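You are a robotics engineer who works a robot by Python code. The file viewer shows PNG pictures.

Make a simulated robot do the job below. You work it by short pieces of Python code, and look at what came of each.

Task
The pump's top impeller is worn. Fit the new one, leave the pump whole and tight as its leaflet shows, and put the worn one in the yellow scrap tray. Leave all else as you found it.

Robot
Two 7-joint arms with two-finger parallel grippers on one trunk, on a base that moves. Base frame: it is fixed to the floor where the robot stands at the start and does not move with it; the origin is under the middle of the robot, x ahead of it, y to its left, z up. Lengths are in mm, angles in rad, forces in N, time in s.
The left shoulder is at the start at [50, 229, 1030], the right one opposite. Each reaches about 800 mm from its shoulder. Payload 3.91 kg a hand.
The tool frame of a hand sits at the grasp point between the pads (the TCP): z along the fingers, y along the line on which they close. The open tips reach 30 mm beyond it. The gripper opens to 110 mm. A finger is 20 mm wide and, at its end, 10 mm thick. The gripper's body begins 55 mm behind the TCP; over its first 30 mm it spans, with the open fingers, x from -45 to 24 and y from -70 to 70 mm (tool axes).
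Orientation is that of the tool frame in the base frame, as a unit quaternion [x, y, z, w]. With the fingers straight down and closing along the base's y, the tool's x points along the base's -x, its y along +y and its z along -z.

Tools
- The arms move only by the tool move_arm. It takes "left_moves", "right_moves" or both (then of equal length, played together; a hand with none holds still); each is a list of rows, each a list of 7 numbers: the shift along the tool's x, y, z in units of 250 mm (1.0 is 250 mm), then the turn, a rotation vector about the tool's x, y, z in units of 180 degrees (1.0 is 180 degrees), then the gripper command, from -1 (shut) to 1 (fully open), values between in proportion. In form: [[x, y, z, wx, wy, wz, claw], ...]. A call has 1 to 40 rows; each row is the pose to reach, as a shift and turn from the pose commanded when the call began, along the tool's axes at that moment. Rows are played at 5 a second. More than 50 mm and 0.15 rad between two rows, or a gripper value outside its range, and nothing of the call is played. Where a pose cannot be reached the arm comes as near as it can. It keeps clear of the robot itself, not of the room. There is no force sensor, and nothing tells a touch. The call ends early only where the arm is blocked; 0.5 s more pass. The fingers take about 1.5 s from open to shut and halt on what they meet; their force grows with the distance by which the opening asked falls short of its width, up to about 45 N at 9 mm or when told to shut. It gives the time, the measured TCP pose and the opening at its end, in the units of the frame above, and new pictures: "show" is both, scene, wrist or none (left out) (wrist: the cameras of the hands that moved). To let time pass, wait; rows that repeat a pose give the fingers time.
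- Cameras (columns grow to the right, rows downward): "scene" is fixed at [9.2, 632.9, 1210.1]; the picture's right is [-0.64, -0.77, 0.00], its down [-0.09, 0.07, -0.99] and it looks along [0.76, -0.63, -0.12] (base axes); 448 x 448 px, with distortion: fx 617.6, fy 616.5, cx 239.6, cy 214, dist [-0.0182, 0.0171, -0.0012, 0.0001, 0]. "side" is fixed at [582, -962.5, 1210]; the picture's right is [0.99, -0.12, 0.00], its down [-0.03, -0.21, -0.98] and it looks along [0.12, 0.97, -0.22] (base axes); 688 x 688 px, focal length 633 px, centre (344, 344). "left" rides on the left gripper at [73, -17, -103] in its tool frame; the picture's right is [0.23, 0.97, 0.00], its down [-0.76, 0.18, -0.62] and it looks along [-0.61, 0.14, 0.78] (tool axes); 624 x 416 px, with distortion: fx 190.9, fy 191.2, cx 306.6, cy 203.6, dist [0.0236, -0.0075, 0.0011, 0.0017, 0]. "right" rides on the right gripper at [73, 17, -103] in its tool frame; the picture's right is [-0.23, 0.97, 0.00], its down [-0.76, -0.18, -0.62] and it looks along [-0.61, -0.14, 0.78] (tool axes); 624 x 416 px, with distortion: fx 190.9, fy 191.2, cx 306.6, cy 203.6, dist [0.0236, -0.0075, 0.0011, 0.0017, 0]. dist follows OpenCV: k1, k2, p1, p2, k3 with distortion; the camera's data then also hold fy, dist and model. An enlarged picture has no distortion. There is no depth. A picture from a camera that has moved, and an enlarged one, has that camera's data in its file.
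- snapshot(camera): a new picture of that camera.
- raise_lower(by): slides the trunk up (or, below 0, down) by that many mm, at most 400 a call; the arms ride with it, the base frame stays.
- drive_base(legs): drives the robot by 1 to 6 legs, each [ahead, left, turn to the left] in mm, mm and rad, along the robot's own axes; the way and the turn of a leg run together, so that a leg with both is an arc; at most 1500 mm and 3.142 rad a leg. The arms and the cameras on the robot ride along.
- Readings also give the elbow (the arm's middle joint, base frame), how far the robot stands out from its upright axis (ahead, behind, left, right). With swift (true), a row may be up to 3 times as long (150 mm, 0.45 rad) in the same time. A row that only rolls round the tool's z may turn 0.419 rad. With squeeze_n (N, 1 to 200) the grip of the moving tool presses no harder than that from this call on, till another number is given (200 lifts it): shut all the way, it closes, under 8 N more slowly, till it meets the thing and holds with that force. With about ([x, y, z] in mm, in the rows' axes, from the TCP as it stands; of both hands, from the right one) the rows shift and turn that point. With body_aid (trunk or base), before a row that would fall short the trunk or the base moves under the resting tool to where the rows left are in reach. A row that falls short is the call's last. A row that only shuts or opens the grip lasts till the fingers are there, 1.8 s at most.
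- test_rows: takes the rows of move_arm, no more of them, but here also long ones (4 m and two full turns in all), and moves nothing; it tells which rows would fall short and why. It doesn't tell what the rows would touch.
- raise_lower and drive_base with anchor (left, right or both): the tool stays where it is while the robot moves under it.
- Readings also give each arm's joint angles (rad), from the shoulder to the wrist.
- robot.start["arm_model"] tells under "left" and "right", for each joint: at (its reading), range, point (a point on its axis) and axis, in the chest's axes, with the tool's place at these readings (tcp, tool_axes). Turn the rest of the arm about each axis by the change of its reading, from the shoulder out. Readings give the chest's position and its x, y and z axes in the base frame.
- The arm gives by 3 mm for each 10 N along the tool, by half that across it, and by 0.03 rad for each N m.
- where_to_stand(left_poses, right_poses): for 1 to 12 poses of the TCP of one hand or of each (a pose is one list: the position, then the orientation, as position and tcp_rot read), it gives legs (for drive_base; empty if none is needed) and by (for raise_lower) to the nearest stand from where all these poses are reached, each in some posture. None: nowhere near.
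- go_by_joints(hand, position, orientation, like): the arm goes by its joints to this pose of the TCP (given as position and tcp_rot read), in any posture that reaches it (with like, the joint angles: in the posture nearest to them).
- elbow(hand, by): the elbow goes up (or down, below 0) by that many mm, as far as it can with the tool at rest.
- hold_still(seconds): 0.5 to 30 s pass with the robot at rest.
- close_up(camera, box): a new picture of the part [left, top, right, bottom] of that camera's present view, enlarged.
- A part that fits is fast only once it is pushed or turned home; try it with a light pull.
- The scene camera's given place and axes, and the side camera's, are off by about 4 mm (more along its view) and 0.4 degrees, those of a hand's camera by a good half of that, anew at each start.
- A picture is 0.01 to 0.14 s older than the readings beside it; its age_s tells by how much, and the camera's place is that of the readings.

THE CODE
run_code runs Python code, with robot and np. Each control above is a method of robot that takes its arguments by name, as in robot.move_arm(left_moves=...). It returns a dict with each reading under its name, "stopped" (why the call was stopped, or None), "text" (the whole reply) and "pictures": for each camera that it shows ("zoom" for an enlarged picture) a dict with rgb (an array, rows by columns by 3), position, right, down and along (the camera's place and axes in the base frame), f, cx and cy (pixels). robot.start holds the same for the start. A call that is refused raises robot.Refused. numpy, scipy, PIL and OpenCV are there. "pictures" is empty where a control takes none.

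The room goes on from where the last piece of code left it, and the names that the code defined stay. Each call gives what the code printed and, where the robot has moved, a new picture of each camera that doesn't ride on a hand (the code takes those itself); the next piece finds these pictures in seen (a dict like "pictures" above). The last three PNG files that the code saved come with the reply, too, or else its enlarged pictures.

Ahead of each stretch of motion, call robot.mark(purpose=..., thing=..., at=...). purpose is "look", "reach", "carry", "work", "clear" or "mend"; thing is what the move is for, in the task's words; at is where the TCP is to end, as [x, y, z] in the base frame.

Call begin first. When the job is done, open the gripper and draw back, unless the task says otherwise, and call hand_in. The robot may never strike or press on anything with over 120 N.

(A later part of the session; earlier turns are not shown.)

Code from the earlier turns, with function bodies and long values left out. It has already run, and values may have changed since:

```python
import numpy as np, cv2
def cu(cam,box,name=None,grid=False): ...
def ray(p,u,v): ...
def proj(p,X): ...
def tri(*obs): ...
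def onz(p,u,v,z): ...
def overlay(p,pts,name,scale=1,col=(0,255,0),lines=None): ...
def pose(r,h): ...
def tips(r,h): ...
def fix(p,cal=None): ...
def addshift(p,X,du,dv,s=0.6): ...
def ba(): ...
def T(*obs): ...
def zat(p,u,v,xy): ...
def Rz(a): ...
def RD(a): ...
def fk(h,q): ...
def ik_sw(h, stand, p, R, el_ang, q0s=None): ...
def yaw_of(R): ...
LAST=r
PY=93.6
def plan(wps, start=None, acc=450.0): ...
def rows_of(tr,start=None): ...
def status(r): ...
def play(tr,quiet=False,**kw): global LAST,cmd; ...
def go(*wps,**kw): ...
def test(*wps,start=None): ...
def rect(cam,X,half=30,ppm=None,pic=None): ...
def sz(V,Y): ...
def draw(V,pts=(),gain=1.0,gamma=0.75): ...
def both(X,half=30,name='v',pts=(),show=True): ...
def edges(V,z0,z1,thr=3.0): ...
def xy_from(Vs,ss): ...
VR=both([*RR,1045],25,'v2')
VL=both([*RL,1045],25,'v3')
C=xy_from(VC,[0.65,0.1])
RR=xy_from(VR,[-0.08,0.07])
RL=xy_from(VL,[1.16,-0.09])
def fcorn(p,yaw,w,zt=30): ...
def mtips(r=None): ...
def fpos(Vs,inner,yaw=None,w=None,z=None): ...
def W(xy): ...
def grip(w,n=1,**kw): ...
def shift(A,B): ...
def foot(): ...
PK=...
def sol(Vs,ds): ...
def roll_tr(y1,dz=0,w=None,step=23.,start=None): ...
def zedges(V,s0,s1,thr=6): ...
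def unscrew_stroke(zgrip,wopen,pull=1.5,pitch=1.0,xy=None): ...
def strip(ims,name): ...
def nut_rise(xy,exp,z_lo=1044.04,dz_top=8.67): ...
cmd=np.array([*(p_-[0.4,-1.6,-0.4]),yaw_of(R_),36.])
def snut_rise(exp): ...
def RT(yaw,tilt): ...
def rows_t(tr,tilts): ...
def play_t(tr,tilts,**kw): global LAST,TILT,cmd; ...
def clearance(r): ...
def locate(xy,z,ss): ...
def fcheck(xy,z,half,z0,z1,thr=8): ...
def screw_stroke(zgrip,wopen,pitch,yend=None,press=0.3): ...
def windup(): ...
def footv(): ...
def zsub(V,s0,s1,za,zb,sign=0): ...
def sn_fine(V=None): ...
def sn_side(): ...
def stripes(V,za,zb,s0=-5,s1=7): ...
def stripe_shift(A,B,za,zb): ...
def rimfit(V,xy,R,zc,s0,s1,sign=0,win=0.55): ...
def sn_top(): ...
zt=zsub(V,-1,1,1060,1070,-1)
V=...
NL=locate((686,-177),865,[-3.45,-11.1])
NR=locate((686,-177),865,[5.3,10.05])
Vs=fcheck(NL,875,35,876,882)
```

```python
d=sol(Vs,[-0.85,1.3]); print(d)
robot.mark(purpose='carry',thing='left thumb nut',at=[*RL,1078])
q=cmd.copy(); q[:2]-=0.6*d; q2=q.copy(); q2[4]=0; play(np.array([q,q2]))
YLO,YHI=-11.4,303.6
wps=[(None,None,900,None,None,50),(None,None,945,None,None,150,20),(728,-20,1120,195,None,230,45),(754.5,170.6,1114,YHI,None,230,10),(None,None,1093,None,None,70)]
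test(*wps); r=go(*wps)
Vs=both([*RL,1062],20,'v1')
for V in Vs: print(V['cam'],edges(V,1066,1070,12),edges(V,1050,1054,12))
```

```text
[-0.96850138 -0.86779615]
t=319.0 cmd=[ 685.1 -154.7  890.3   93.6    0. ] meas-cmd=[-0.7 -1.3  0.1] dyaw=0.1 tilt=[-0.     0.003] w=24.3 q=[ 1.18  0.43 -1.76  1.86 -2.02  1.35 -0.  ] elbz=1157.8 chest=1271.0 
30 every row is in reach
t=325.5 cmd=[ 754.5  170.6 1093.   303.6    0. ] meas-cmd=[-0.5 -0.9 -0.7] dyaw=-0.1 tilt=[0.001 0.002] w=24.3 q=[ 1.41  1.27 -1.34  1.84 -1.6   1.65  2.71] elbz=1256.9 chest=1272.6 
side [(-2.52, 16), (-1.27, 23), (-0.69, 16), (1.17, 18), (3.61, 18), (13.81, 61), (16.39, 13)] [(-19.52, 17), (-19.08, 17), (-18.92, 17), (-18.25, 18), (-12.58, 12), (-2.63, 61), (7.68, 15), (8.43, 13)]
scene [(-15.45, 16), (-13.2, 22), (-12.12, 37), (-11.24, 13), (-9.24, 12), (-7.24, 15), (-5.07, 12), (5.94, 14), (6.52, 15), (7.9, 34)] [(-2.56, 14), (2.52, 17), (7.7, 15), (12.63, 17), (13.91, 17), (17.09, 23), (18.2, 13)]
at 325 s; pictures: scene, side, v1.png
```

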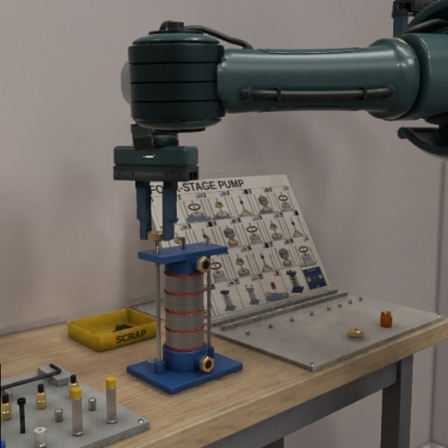

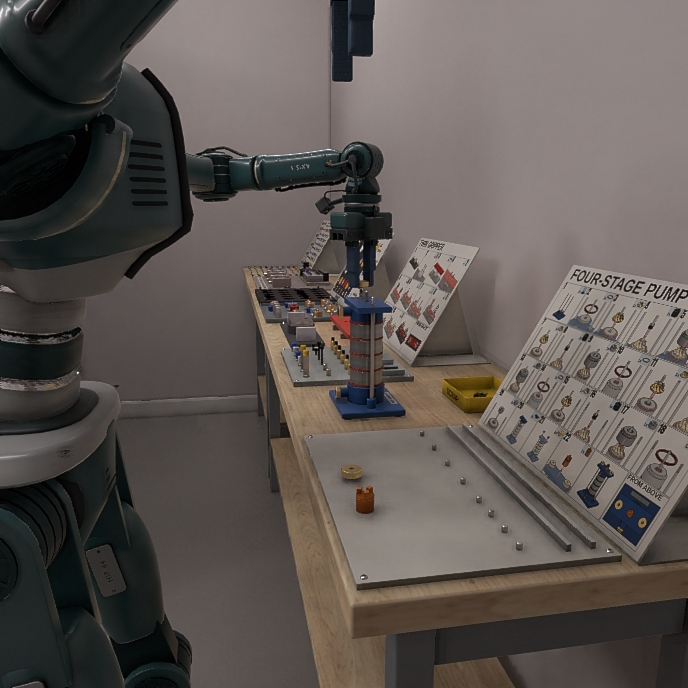

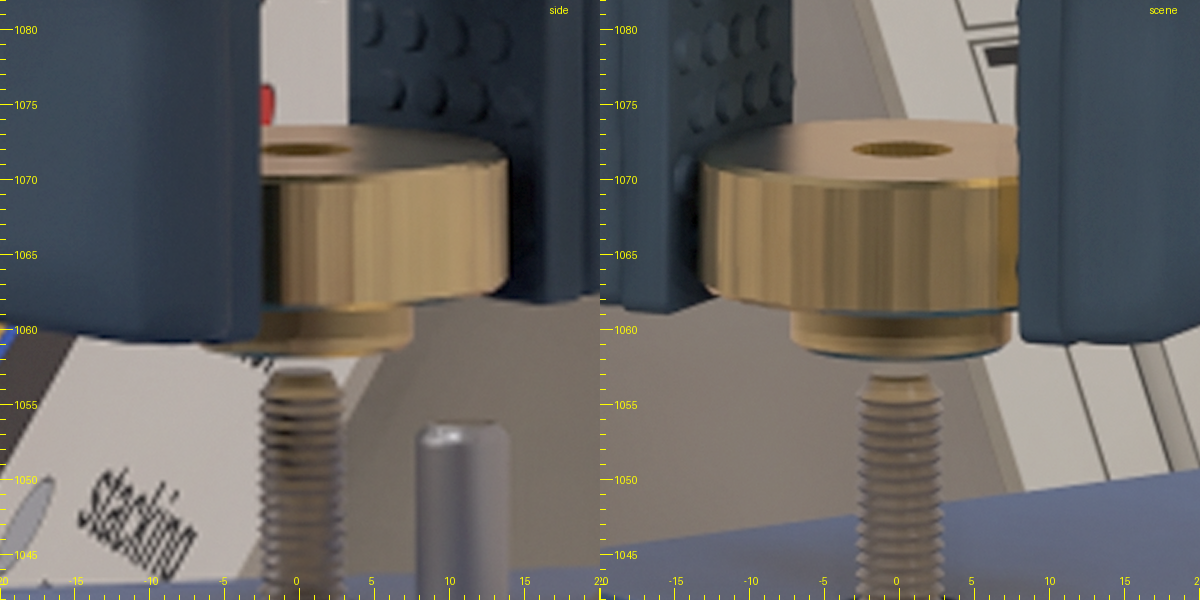

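```python
def tn_top(xy,h,cam='scene',s0=-3,s1=6):
    """thumb nut height over its starting height, from the knurl's lower rim"""
    V=rect(cam,[*xy,1050+h],20)
    return V
def tn_h(xy,exp,ref,cam='scene',s0=-2,s1=5,win=0.9):
    V=rect(cam,[*xy,1050+exp],20)
    return round(rimfit(V,xy,13.6,ref[0]+exp,s0,s1,1,win)-ref[0],2),round(rimfit(V,xy,13.6,ref[1]+exp,s0,s1,1,min(win,0.45))-ref[1],2),V
REF={}
for nm,xy,VV in (('L',RL,VL),('R',RR,VR)):
    V=rect('scene',[*xy,1045],25,pic=VV[1]['pic'])
    REF[nm]=(rimfit(V,xy,13.6,1045.9,-2,5,1,0.9),rimfit(V,xy,13.6,1054.1,-2,5,1,0.5)); print(nm,REF[nm])
r=go((None,None,1088,None,None,12),(None,None,1078.4,None,None,14))
a=tn_h(RL,4.0,REF['L']); print(a[:2]); Vs=both([*RL,1050],20,'v1')
```

```text
L (1046.112, 1054.124)
R (1046.33, 1054.31)
t=327.0 cmd=[ 754.5  170.6 1078.4  303.6    0. ] meas-cmd=[ 0.8 -1.2  1.1] dyaw=-0.1 tilt=[0.001 0.002] w=24.3 q=[ 1.38  1.27 -1.35  1.84 -1.62  1.62  2.71] elbz=1254.8 chest=1272.6 
(3.91, 4.52)
at 327 s; pictures: scene, side, v1.png
```

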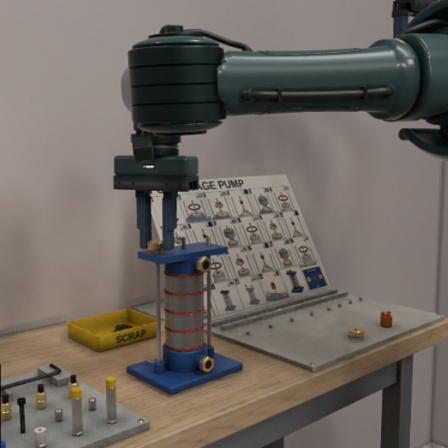

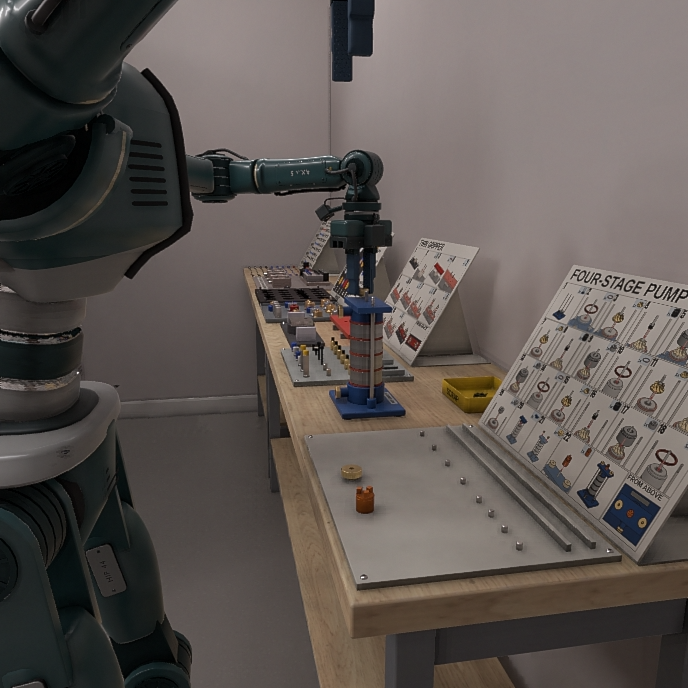

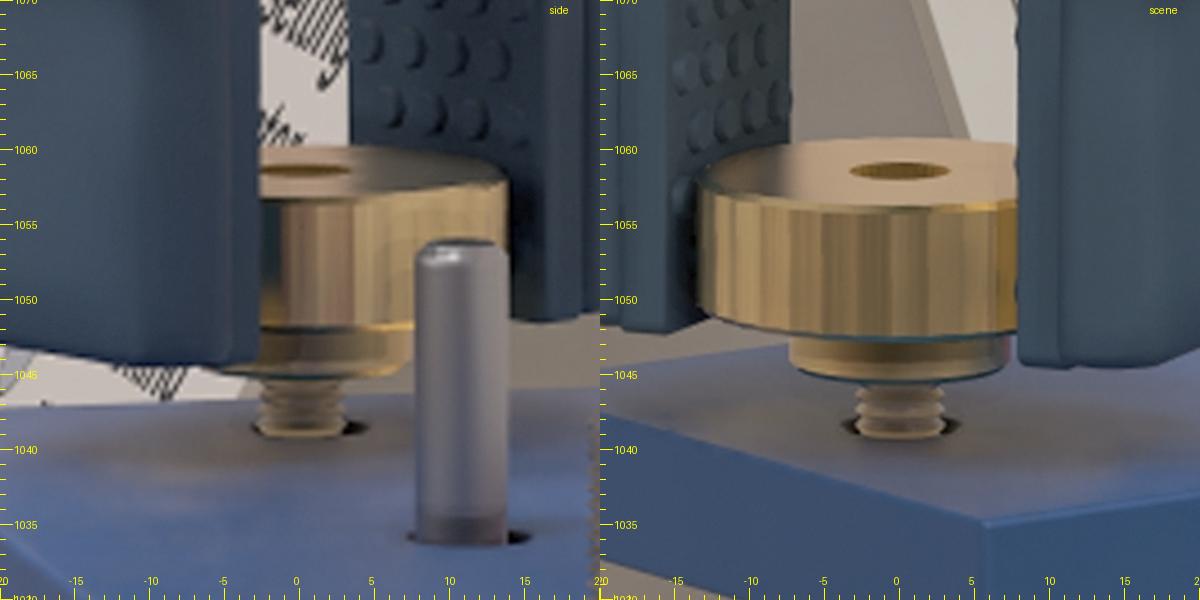

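```python
robot.mark(purpose='work',thing='left thumb nut',at=[*RL,1075])
S_=(YHI-YLO)/360
play(roll_tr(YLO,-S_))
h=tn_h(RL,3.91-S_,REF['L'])[0]; print(h)
assert abs(h-(3.91-S_))<0.3
while h>S_+0.05:
    screw_stroke(1075.3+h,34,1.0)
    h0=h; h=tn_h(RL,h0-S_,REF['L'])[0]; print(h)
    assert abs(h0-h-S_)<0.3
# last stroke: to 0.08 mm under the old height, ending at a yaw where the nut can be seen
ang=(h+0.08)*360; print(ang)
a=cmd.copy(); a[4]=34; b=roll_tr(YLO+ang,1075.3+h-a[2],start=a); c=b[-1].copy(); c[4]=0; d_=roll_tr(YLO,-ang/360-0.2,start=c)
play(np.vstack([a,b,c,d_])); print(tn_h(RL,-0.08,REF['L'])[:2],windup()); foot()
Vs=both([*RL,1045],25,'v1'); VK=both([*C,1030],42,'v2')
```

```text
t=330.4 cmd=[ 754.5  170.6 1077.5  -11.4    0. ] meas-cmd=[-0.6 -0.1  1.2] dyaw=-0.3 tilt=[-0.    -0.002] w=24.3 q=[ 1.37  1.27 -1.35  1.84 -1.62  1.61 -2.8 ] elbz=1254.4 chest=1274.7 
3.08
t=338.7 cmd=[ 754.5  170.6 1077.2  -11.4    0. ] meas-cmd=[0.7 0.5 0.2] dyaw=0.0 tilt=[-0.002  0.002] w=24.3 q=[ 1.39  1.27 -1.38  1.84 -1.62  1.6  -2.79] elbz=1261.9 chest=1274.8 
2.21
t=346.5 cmd=[ 754.5  170.6 1076.3  -11.4    0. ] meas-cmd=[0.6 0.6 1.3] dyaw=0.1 tilt=[ 0.006 -0.001] w=24.3 q=[ 1.4   1.28 -1.39  1.84 -1.62  1.6  -2.79] elbz=1261.9 chest=1274.0 
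1.35
t=354.7 cmd=[ 754.5  170.6 1075.5  -11.4    0. ] meas-cmd=[-0.3 -1.6  0.7] dyaw=0.1 tilt=[0.004 0.002] w=24.3 q=[ 1.35  1.27 -1.34  1.84 -1.63  1.61 -2.79] elbz=1253.8 chest=1274.4 
0.43
183.6
t=360.2 cmd=[ 754.5  170.6 1075.   -11.4    0. ] meas-cmd=[ 0.7 -1.  -0.2] dyaw=0.1 tilt=[-0.    -0.004] w=24.3 q=[ 1.36  1.27 -1.35  1.83 -1.62  1.6  -2.79] elbz=1253.8 chest=1273.6 
(-0.06, -0.04) 0.14992454690258228
foot shift (s,z): [(-0.0, -0.0, 1.0), (-0.05, -0.01, 0.998)]
at 360 s; pictures: scene, side, v1.png, v2.png
```

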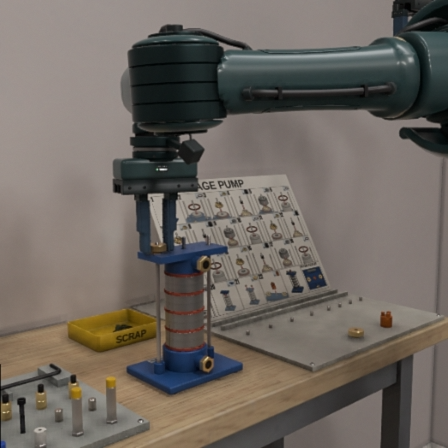

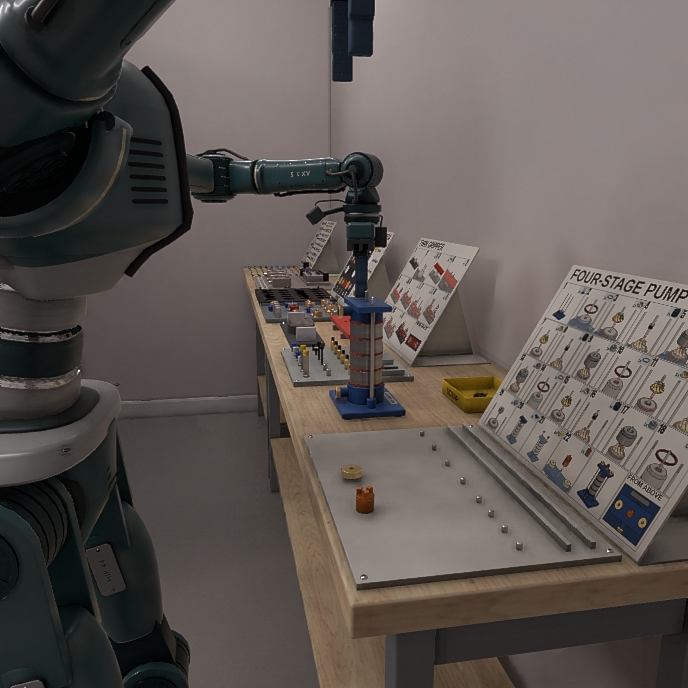

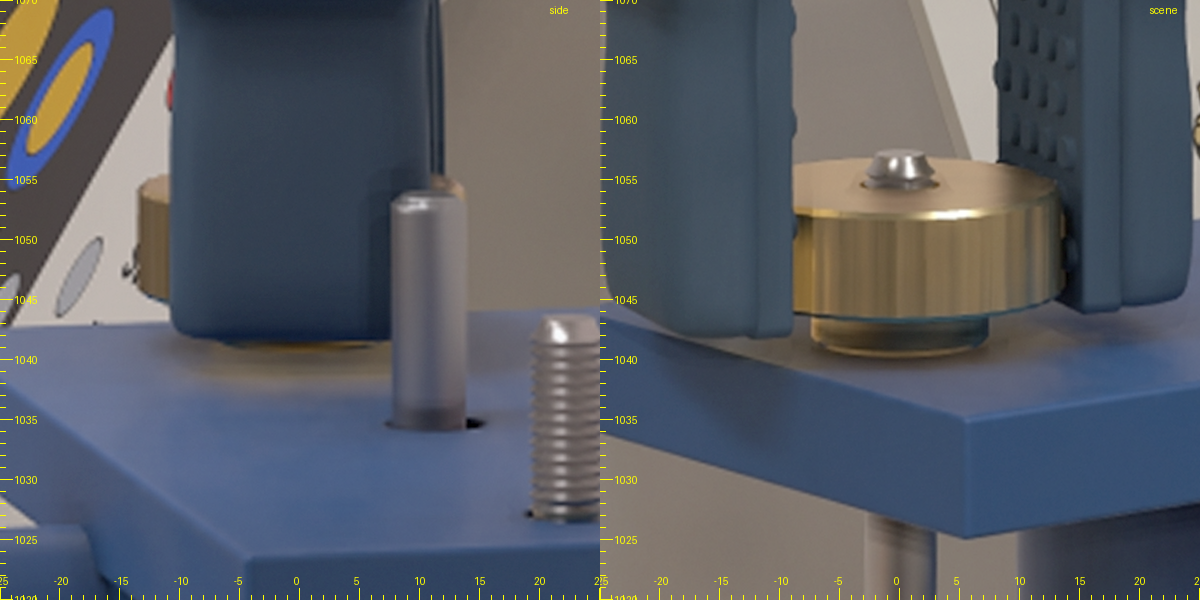

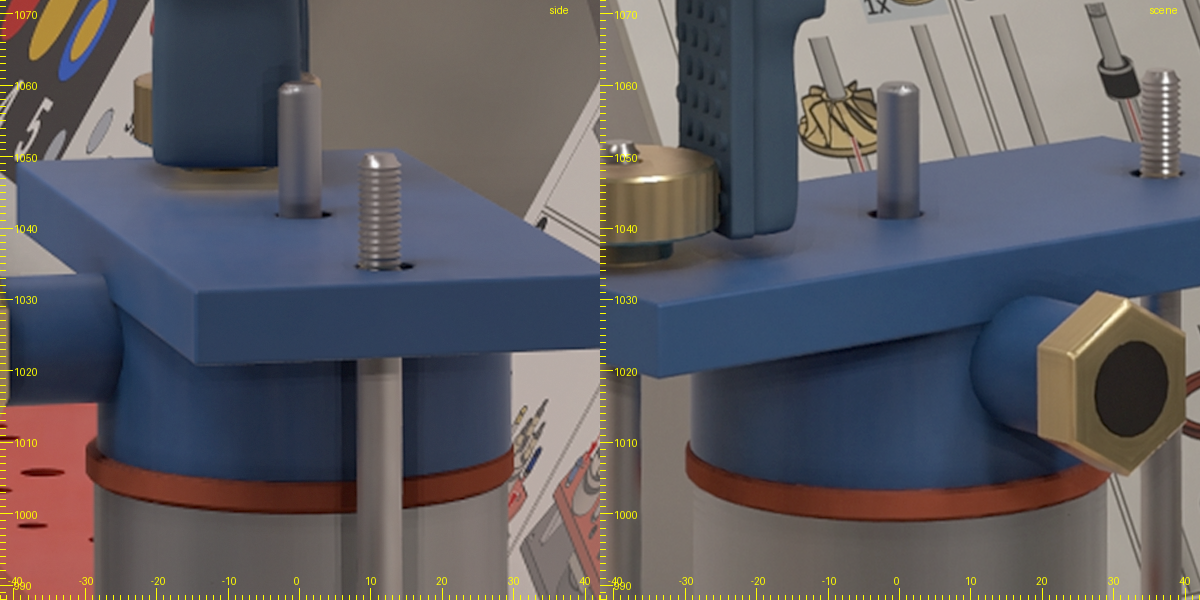

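```python
robot.mark(purpose='clear',thing='left thumb nut',at=[*RL,1110])
LCMD=cmd.copy()
grip(36,quiet=True)
robot.mark(purpose='reach',thing='right thumb nut',at=[*NR,890])
wps=[(None,None,1095,None,None,100),(None,None,1116,-5,None,180,12),(728,-20,1110,50,38,230,45),(NR[0],NR[1]+3.6,935,PY,38,230,20),(None,None,902,None,None,110),(None,None,890.3,None,None,50)]
test(*wps); r=go(*wps)
Vs=fcheck(NR,875,35,876,882)
V=rect('scene',[*C,1030],60); draw(V).save('v2.png')
```

```text
19 every row is in reach
t=364.9 cmd=[ 688.7 -192.6  890.3   93.6   38. ] meas-cmd=[ 0.7 -0.8 -1.3] dyaw=-0.2 tilt=[0.007 0.002] w=38.2 q=[ 1.1   0.32 -1.68  1.77 -2.07  1.43 -0.01] elbz=1132.6 chest=1269.7 
side [(-31.03, 38), (-17.62, 23), (-17.25, 26), (17.19, 29), (24.76, 8), (31.13, 32)] expect [-31.05 -17.71  17.09  31.35]
scene [(-29.36, 42), (-10.43, 66), (10.29, 57), (29.08, 48)] expect [-29.78 -10.07  10.45  30.3 ]
at 365 s; pictures: scene, side, v1.png, v2.png
```

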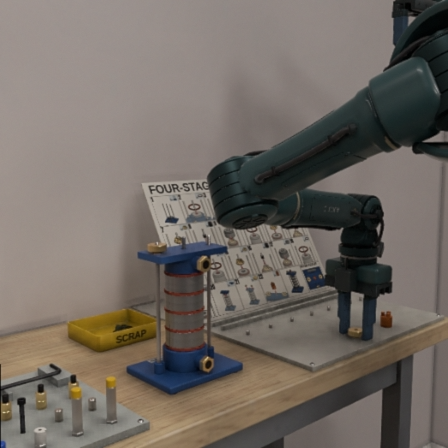

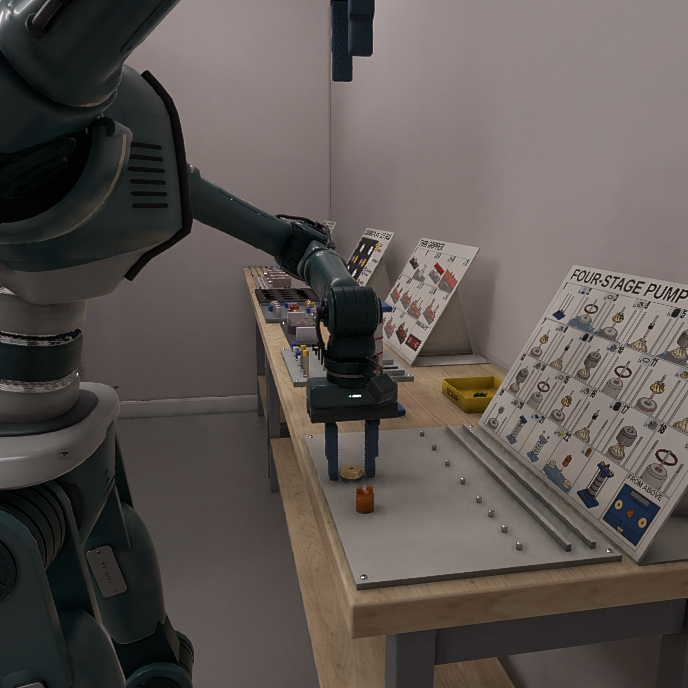

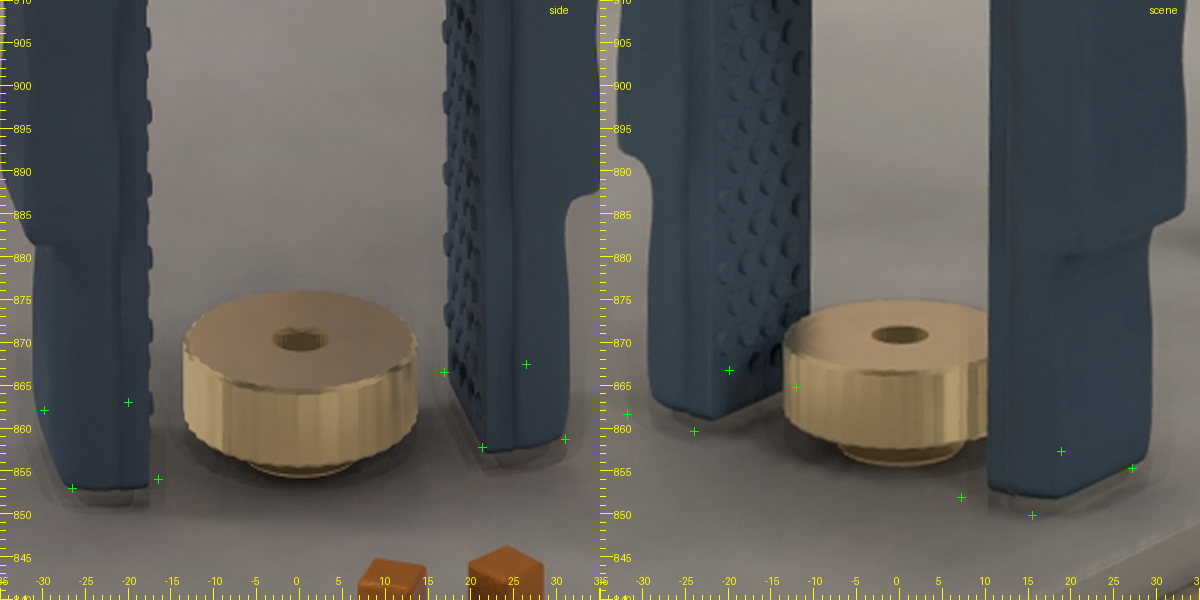

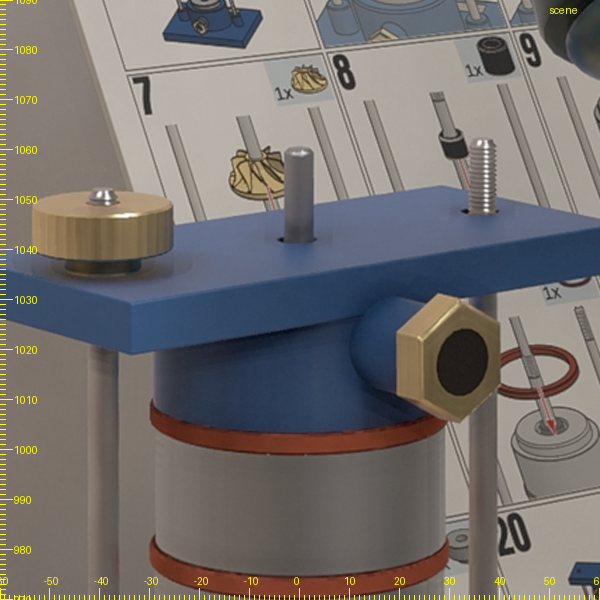

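```python
print(LAST['left_elbow'])
robot.mark(purpose='carry',thing='right thumb nut',at=[*RR,1078])
grip(0)
YLO,YHI=-21.4,293.6
wps=[(None,None,900,None,None,50),(None,None,945,None,None,150,20),(730,-45,1118,200,None,230,45),(760.4,75.2,1114,YHI,None,230,10),(None,None,1094.5,None,None,70)]
test(*wps); r=go(*wps)
Vs=both([*RR,1062],20,'v1')
for V in Vs: print(V['cam'],edges(V,1066,1070,12),edges(V,1050,1054,12))
```

```text
[650.7, 100.4, 1132.6]
t=365.6 cmd=[ 688.7 -192.6  890.3   93.6    0. ] meas-cmd=[ 0.8 -0.6 -1.4] dyaw=-0.0 tilt=[ 0.002 -0.004] w=24.0 q=[ 1.1   0.33 -1.67  1.77 -2.06  1.42 -0.02] elbz=1132.2 chest=1269.7 
29 every row is in reach
t=371.8 cmd=[ 760.4   75.2 1094.5  293.6    0. ] meas-cmd=[ 0.2 -1.  -0.8] dyaw=0.1 tilt=[0.001 0.002] w=24.0 q=[ 1.4   1.07 -1.31  1.92 -1.62  1.7   2.82] elbz=1244.5 chest=1271.1 
side [(-5.94, 21), (-5.27, 21), (-4.19, 32), (-0.56, 17), (1.95, 23), (4.22, 15), (12.8, 55), (15.36, 12)] [(-13.45, 32), (-7.81, 22), (-2.6, 20), (2.68, 23)]
scene [(-16.28, 14), (-13.75, 39), (-12.58, 23), (-7.81, 14), (-5.63, 21), (1.51, 14), (3.77, 24), (4.69, 29), (6.11, 28)] [(-19.35, 13), (-17.4, 13), (-5.95, 19), (-5.01, 12), (-3.14, 12), (-2.61, 23), (2.74, 36), (8.22, 18), (11.5, 12), (14.53, 13), (15.36, 13), (15.97, 14), (16.8, 12)]
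at 372 s; pictures: scene, side, v1.png
```

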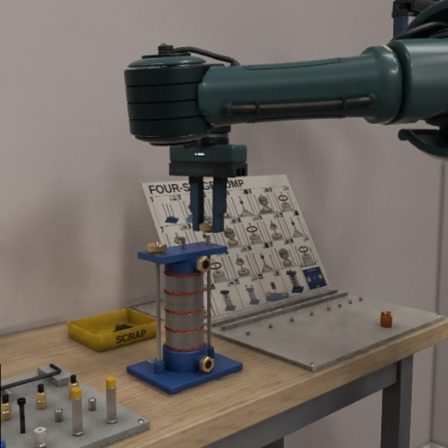

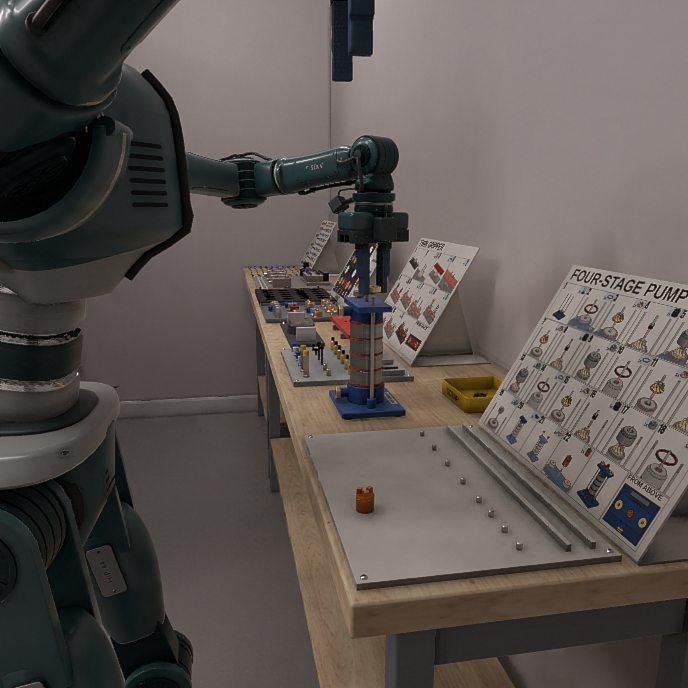

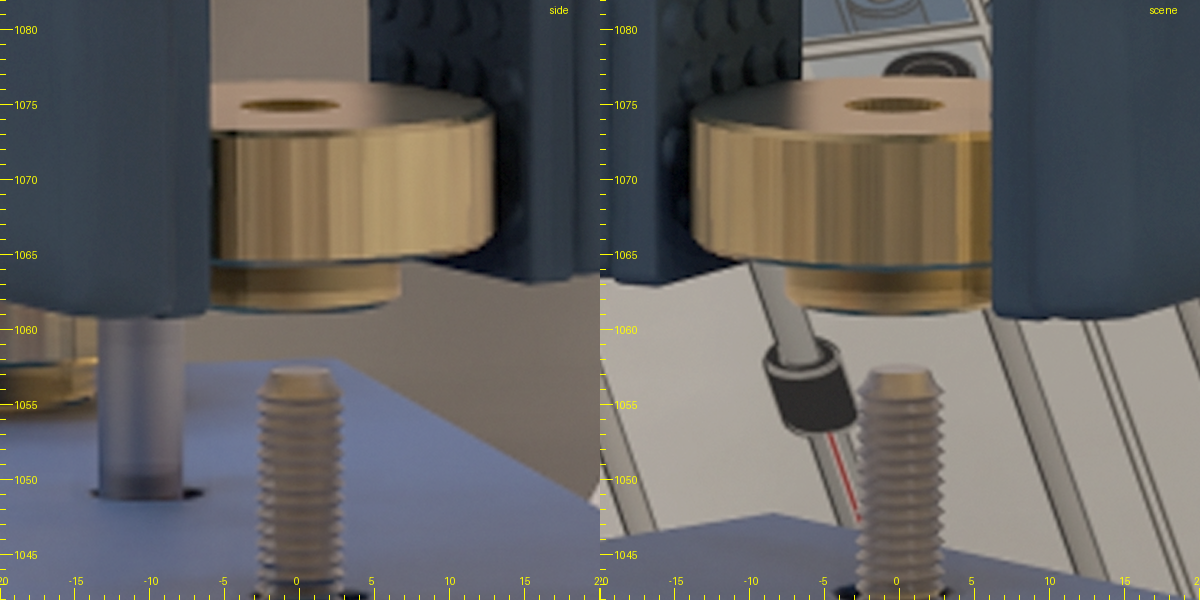

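```python
d=sol(Vs,[-0.72,-0.35]); print(d)
r=go((*(cmd[:2]-0.55*d),1091.5,None,None,12),(None,None,1086,None,None,12),(None,None,1077.1,None,None,14))
a=tn_h(RR,4.0,REF['R']); print(a[:2]); Vs=both([*RR,1050],20,'v1')
```

```text
[-0.58017426  0.87006888]
t=373.6 cmd=[ 760.7   74.7 1077.1  293.6    0. ] meas-cmd=[-0.2  0.1 -0.3] dyaw=-0.2 tilt=[-0.001  0.003] w=24.0 q=[ 1.36  1.06 -1.33  1.92 -1.64  1.67  2.81] elbz=1238.9 chest=1271.1 
(3.96, 4.56)
at 374 s; pictures: scene, side, v1.png
```

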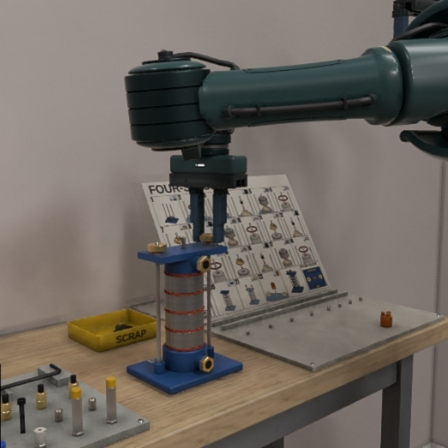

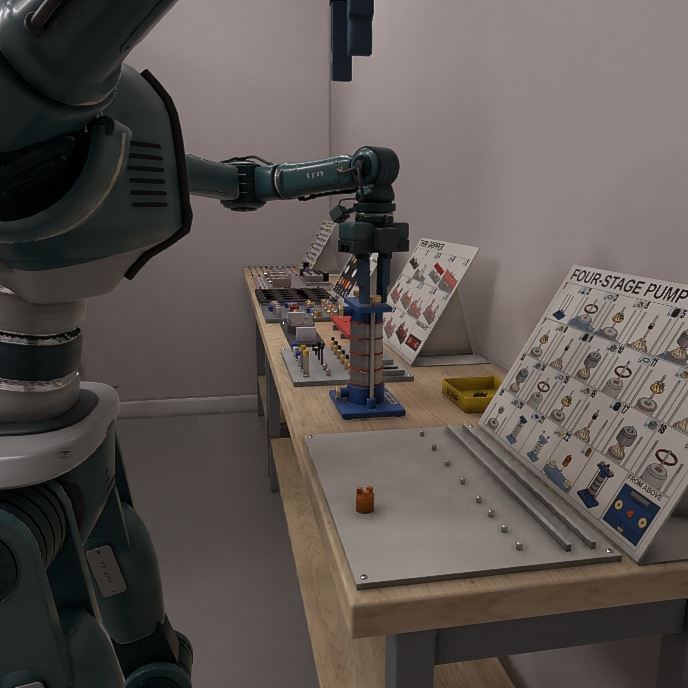

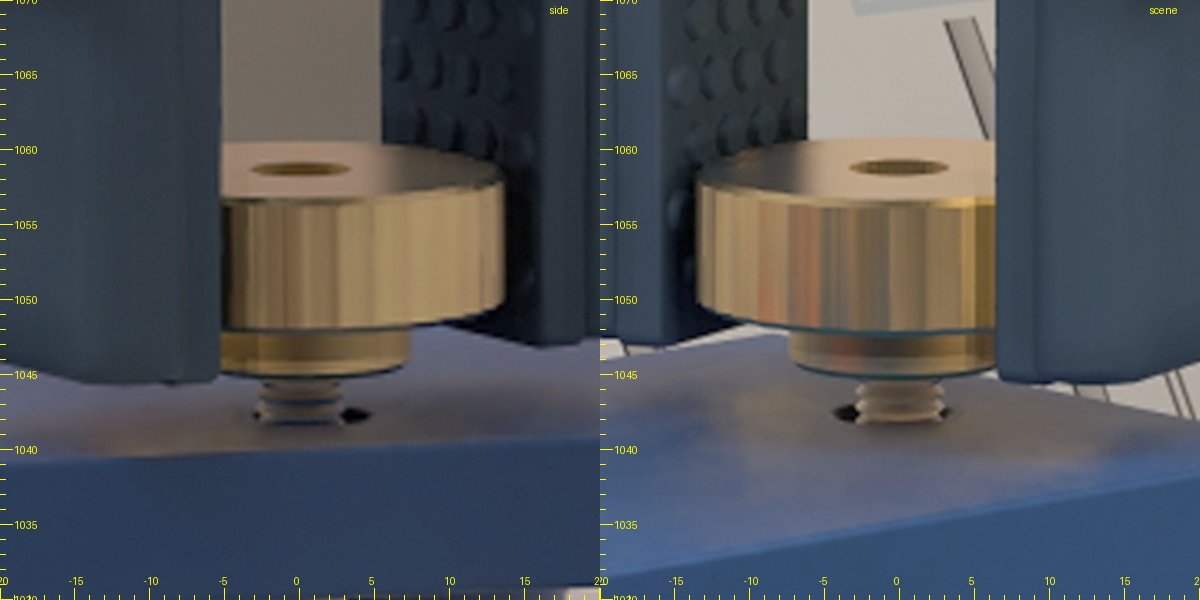

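```python
robot.mark(purpose='work',thing='right thumb nut',at=[*RR,1075])
S_=(YHI-YLO)/360
play(roll_tr(YLO,-S_))
h=tn_h(RR,3.96-S_,REF['R'])[0]; print(h)
assert abs(h-(3.96-S_))<0.3
while h>S_+0.05:
    screw_stroke(1075.3+h,34,1.0)
    h0=h; h=tn_h(RR,h0-S_,REF['R'])[0]; print(h)
    assert abs(h0-h-S_)<0.3
ang=(h+0.1)*360; print(ang)
screw_stroke(1075.3+h,34,1.0,yend=YHI-ang); print('wind',windup(),'foot',footv())
VR0=rect('side',[*RR,1045],25,pic=VR[0]['pic']); r_ref=rimfit(VR0,RR,13.6,1045.9,-5,5,1,0.9)
def rside(exp):
    V=rect('side',[*RR,1048],20); return round(rimfit(V,RR,13.6,r_ref+exp,-5,5,1,0.7)-r_ref,2)
print(rside(-0.1))
Vs=both([*C,1030],42,'v1')
```

```text
t=377.0 cmd=[ 760.7   74.7 1076.2  -21.4    0. ] meas-cmd=[-0.8  0.5  0.5] dyaw=-0.3 tilt=[ 0.002 -0.002] w=24.0 q=[ 1.38  1.07 -1.37  1.92 -1.65  1.63 -2.69] elbz=1248.5 chest=1277.3 
3.07
t=384.6 cmd=[ 760.7   74.7 1077.2  -21.4    0. ] meas-cmd=[-0.7 -0.6 -0.8] dyaw=-0.1 tilt=[ 0.002 -0.   ] w=24.0 q=[ 1.37  1.07 -1.36  1.92 -1.65  1.64 -2.69] elbz=1249.1 chest=1277.5 
2.21
t=392.3 cmd=[ 760.7   74.7 1076.3  -21.4    0. ] meas-cmd=[-0.   0.5  0.8] dyaw=-0.4 tilt=[ 0.001 -0.006] w=24.0 q=[ 1.37  1.07 -1.36  1.92 -1.65  1.63 -2.69] elbz=1247.3 chest=1277.3 
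1.33
t=400.0 cmd=[ 760.7   74.7 1075.5  -21.4    0. ] meas-cmd=[-0.5  0.3 -0.1] dyaw=-0.4 tilt=[-0.001  0.004] w=24.0 q=[ 1.34  1.06 -1.34  1.92 -1.66  1.64 -2.69] elbz=1244.5 chest=1280.6 
0.49
212.39999999999998
t=406.9 cmd=[ 760.7   74.7 1074.9   81.2    0. ] meas-cmd=[-0.1 -0.   0.8] dyaw=0.0 tilt=[ 0.001 -0.002] w=24.0 q=[ 1.32  1.06 -1.31  1.92 -1.67  1.65 -0.89] elbz=1241.8 chest=1278.2 
wind 0.03982245579578603 foot 0.04
-0.03
at 407 s; pictures: scene, side, v1.png
```

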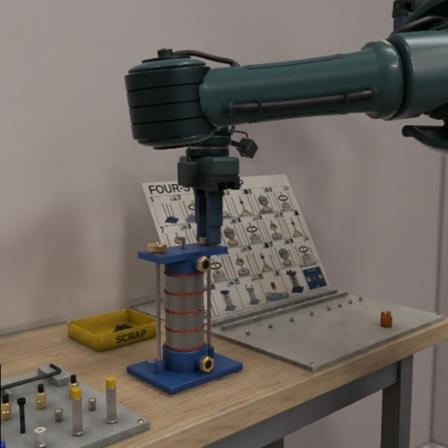

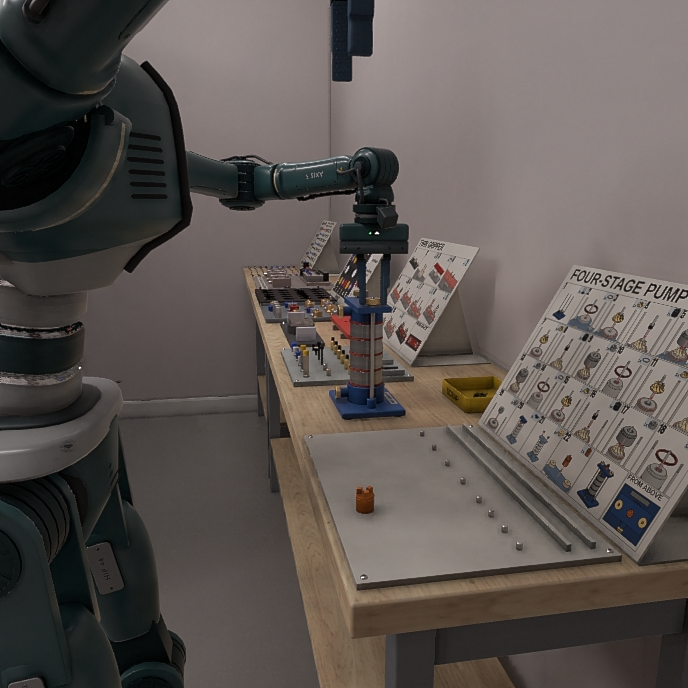

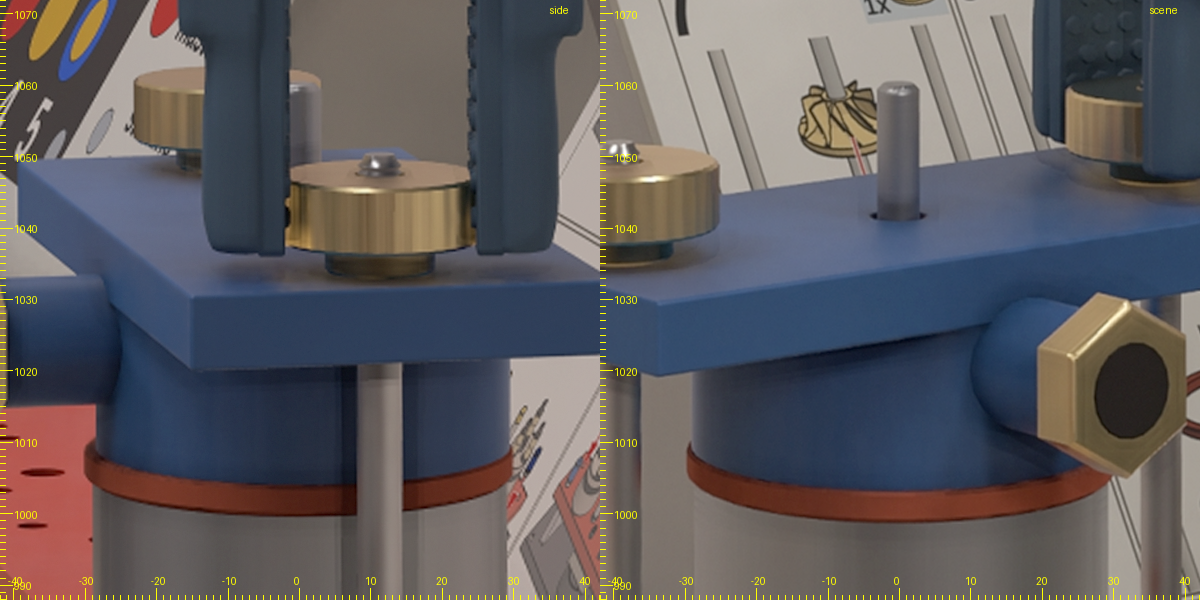

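```python
for y in (48,20,-2,-21.4):
    play(roll_tr(y,-0.08)); f=footv(); print('wind',round(windup(),2),'foot',f)
    if windup()>0.75 or f>0.3: break
print(tn_h(RR,-0.35,REF['R'])[:2])
Vs=both([*C,1030],42,'v1')
```

```text
t=407.9 cmd=[ 760.7   74.7 1074.8   48.     0. ] meas-cmd=[-0.2 -0.   0.8] dyaw=0.1 tilt=[0. 0.] w=24.0 q=[ 1.39  1.07 -1.37  1.92 -1.64  1.64 -1.47] elbz=1246.5 chest=1273.3 
wind 0.05 foot 0.05
t=408.8 cmd=[ 760.7   74.7 1074.7   20.     0. ] meas-cmd=[-0.2  0.1  0.8] dyaw=0.0 tilt=[0. 0.] w=24.0 q=[ 1.38  1.07 -1.36  1.92 -1.64  1.64 -1.96] elbz=1248.0 chest=1273.3 
wind 0.04 foot 0.05
t=409.5 cmd=[ 760.7   74.7 1074.7   -2.     0. ] meas-cmd=[-0.2  0.1  0.7] dyaw=0.4 tilt=[-0.002  0.002] w=24.0 q=[ 1.38  1.07 -1.36  1.92 -1.64  1.64 -2.34] elbz=1246.4 chest=1273.3 
wind 0.4 foot 0.05
t=410.2 cmd=[ 760.7   74.7 1074.6  -21.4    0. ] meas-cmd=[-0.2  0.2  0.8] dyaw=0.3 tilt=[-0.001  0.004] w=24.0 q=[ 1.38  1.07 -1.36  1.92 -1.64  1.64 -2.68] elbz=1246.1 chest=1273.3 
wind 0.31 foot 0.05
(-0.35, -0.34)
at 410 s; pictures: scene, side, v1.png
```

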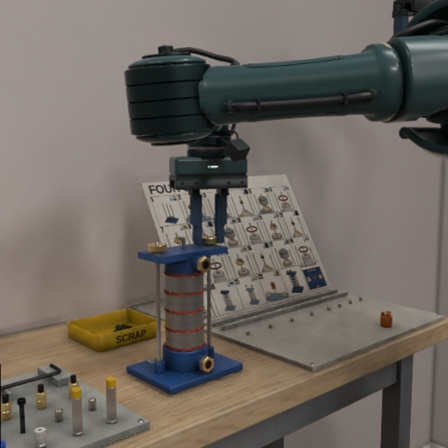

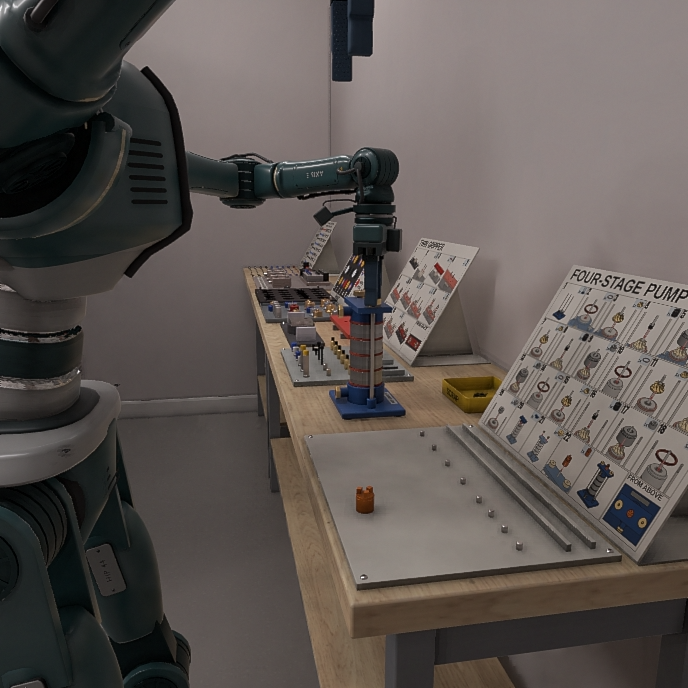

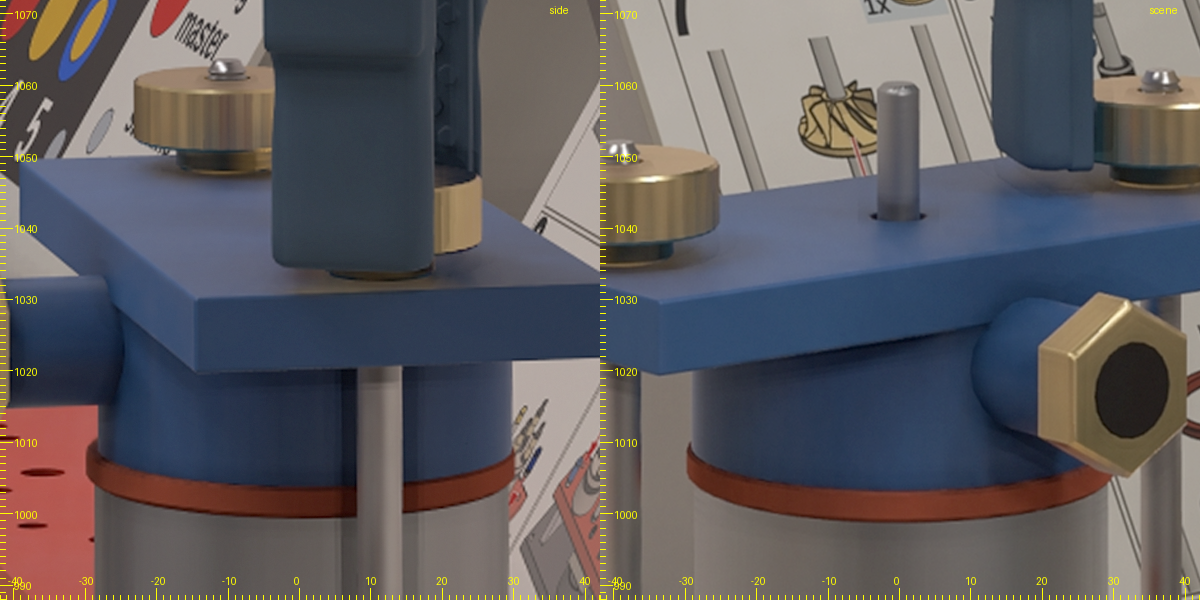

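```python
robot.mark(purpose='clear',thing='right thumb nut',at=[*RR,1100])
grip(36,quiet=True)
robot.mark(purpose='reach',thing='left thumb nut',at=[*RL,1075])
wps=[(None,None,1104,-5,None,200,10),(754.5,170.6,1104,95,None,220,10),(None,None,1085,108.6,None,150),(None,None,1075.2,None,None,50)]
test(*wps); r=go(*wps)
Vs=fcheck(RL,1055,32,1060,1066)
```

```text
21 every row is in reach
t=415.5 cmd=[ 754.5  170.6 1075.2  108.6   36. ] meas-cmd=[ 0.1 -0.9 -0.2] dyaw=0.1 tilt=[0.003 0.005] w=36.0 q=[ 1.39  1.27 -1.37  1.84 -1.62  1.61 -0.69] elbz=1253.0 chest=1270.2 
side [(-29.81, 25), (-12.47, 56), (-11.6, 13), (-11.02, 34), (-4.3, 18), (-3.81, 26), (-3.28, 35), (-2.82, 18), (-2.35, 8), (-0.83, 11), (0.18, 9), (1.24, 20), (2.76, 10), (6.88, 8), (7.42, 9), (7.76, 8), (11.88, 39), (29.41, 30)] expect [-30.2  -12.22  11.85  29.98]
scene [(-27.5, 40), (-8.09, 61), (3.4, 12), (3.81, 12), (4.51, 11), (8.57, 104), (28.05, 19), (29.02, 11), (30.62, 9), (31.42, 18)] expect [-28.18  -7.91   8.27  28.86]
at 416 s; pictures: scene, side, v1.png
```

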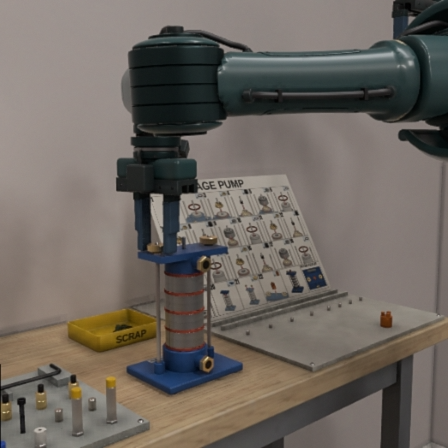

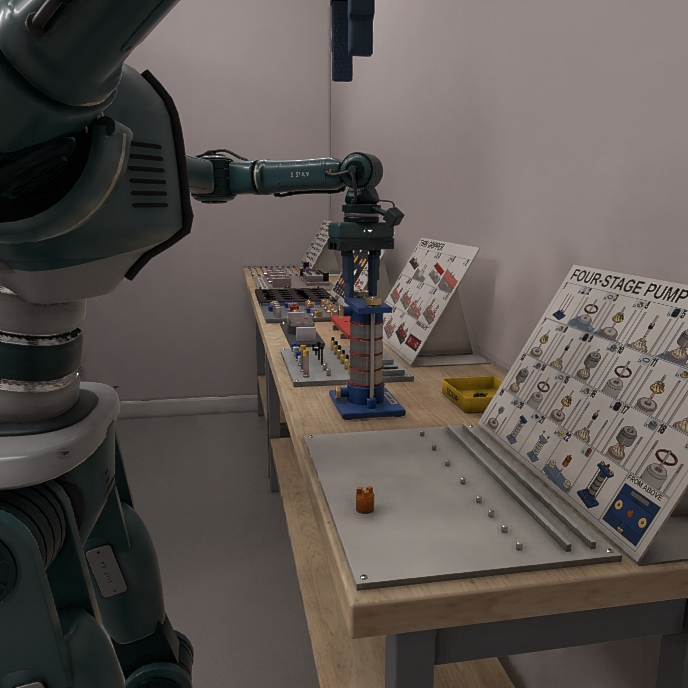

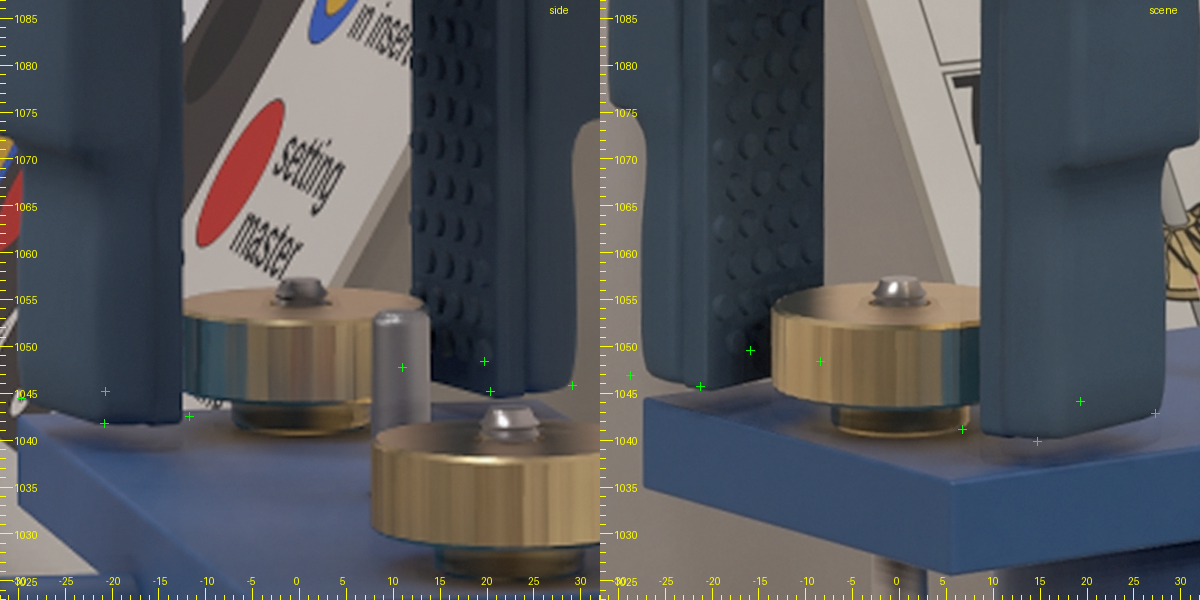

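```python
robot.mark(purpose='work',thing='left thumb nut',at=[*RL,1075])
grip(0,quiet=True)
for y in (48,12,-11.4):
    play(roll_tr(y,-0.1)); f=footv(); print('wind',round(windup(),2),'foot',f)
    if windup()>0.9 or f>0.3: break
print(tn_h(RL,-0.39,REF['L'])[:2],tn_h(RR,-0.35,REF['R'])[:2])
Vs=both([*C,1030],42,'v1')
VP=both([*PK['coupling'],870],25,'v2')
for V in VP: print(edges(V,861,866,8))
```

```text
t=417.5 cmd=[ 754.5  170.6 1075.1   48.     0. ] meas-cmd=[ 0.4 -0.7 -0.3] dyaw=0.1 tilt=[0.004 0.002] w=25.5 q=[ 1.38  1.27 -1.37  1.84 -1.62  1.6  -1.75] elbz=1255.0 chest=1273.8 
wind 0.05 foot 0.05
t=418.5 cmd=[ 754.5  170.6 1075.    12.     0. ] meas-cmd=[ 0.5 -0.8 -0.3] dyaw=0.1 tilt=[ 0.004 -0.002] w=25.5 q=[ 1.36  1.28 -1.35  1.84 -1.62  1.6  -2.38] elbz=1257.5 chest=1273.7 
wind 0.06 foot 0.05
t=419.4 cmd=[ 754.5  170.6 1074.9  -11.4    0. ] meas-cmd=[ 0.5 -0.8 -0.3] dyaw=0.3 tilt=[ 0.006 -0.003] w=25.5 q=[ 1.35  1.28 -1.34  1.84 -1.62  1.6  -2.79] elbz=1253.1 chest=1273.8 
wind 0.26 foot 0.05
(-0.36, -0.33) (-0.36, -0.35)
[(-10.3, 29), (11.54, 26)]
[(-9.85, 28), (11.95, 30)]
at 419 s; pictures: scene, side, v1.png, v2.png
```

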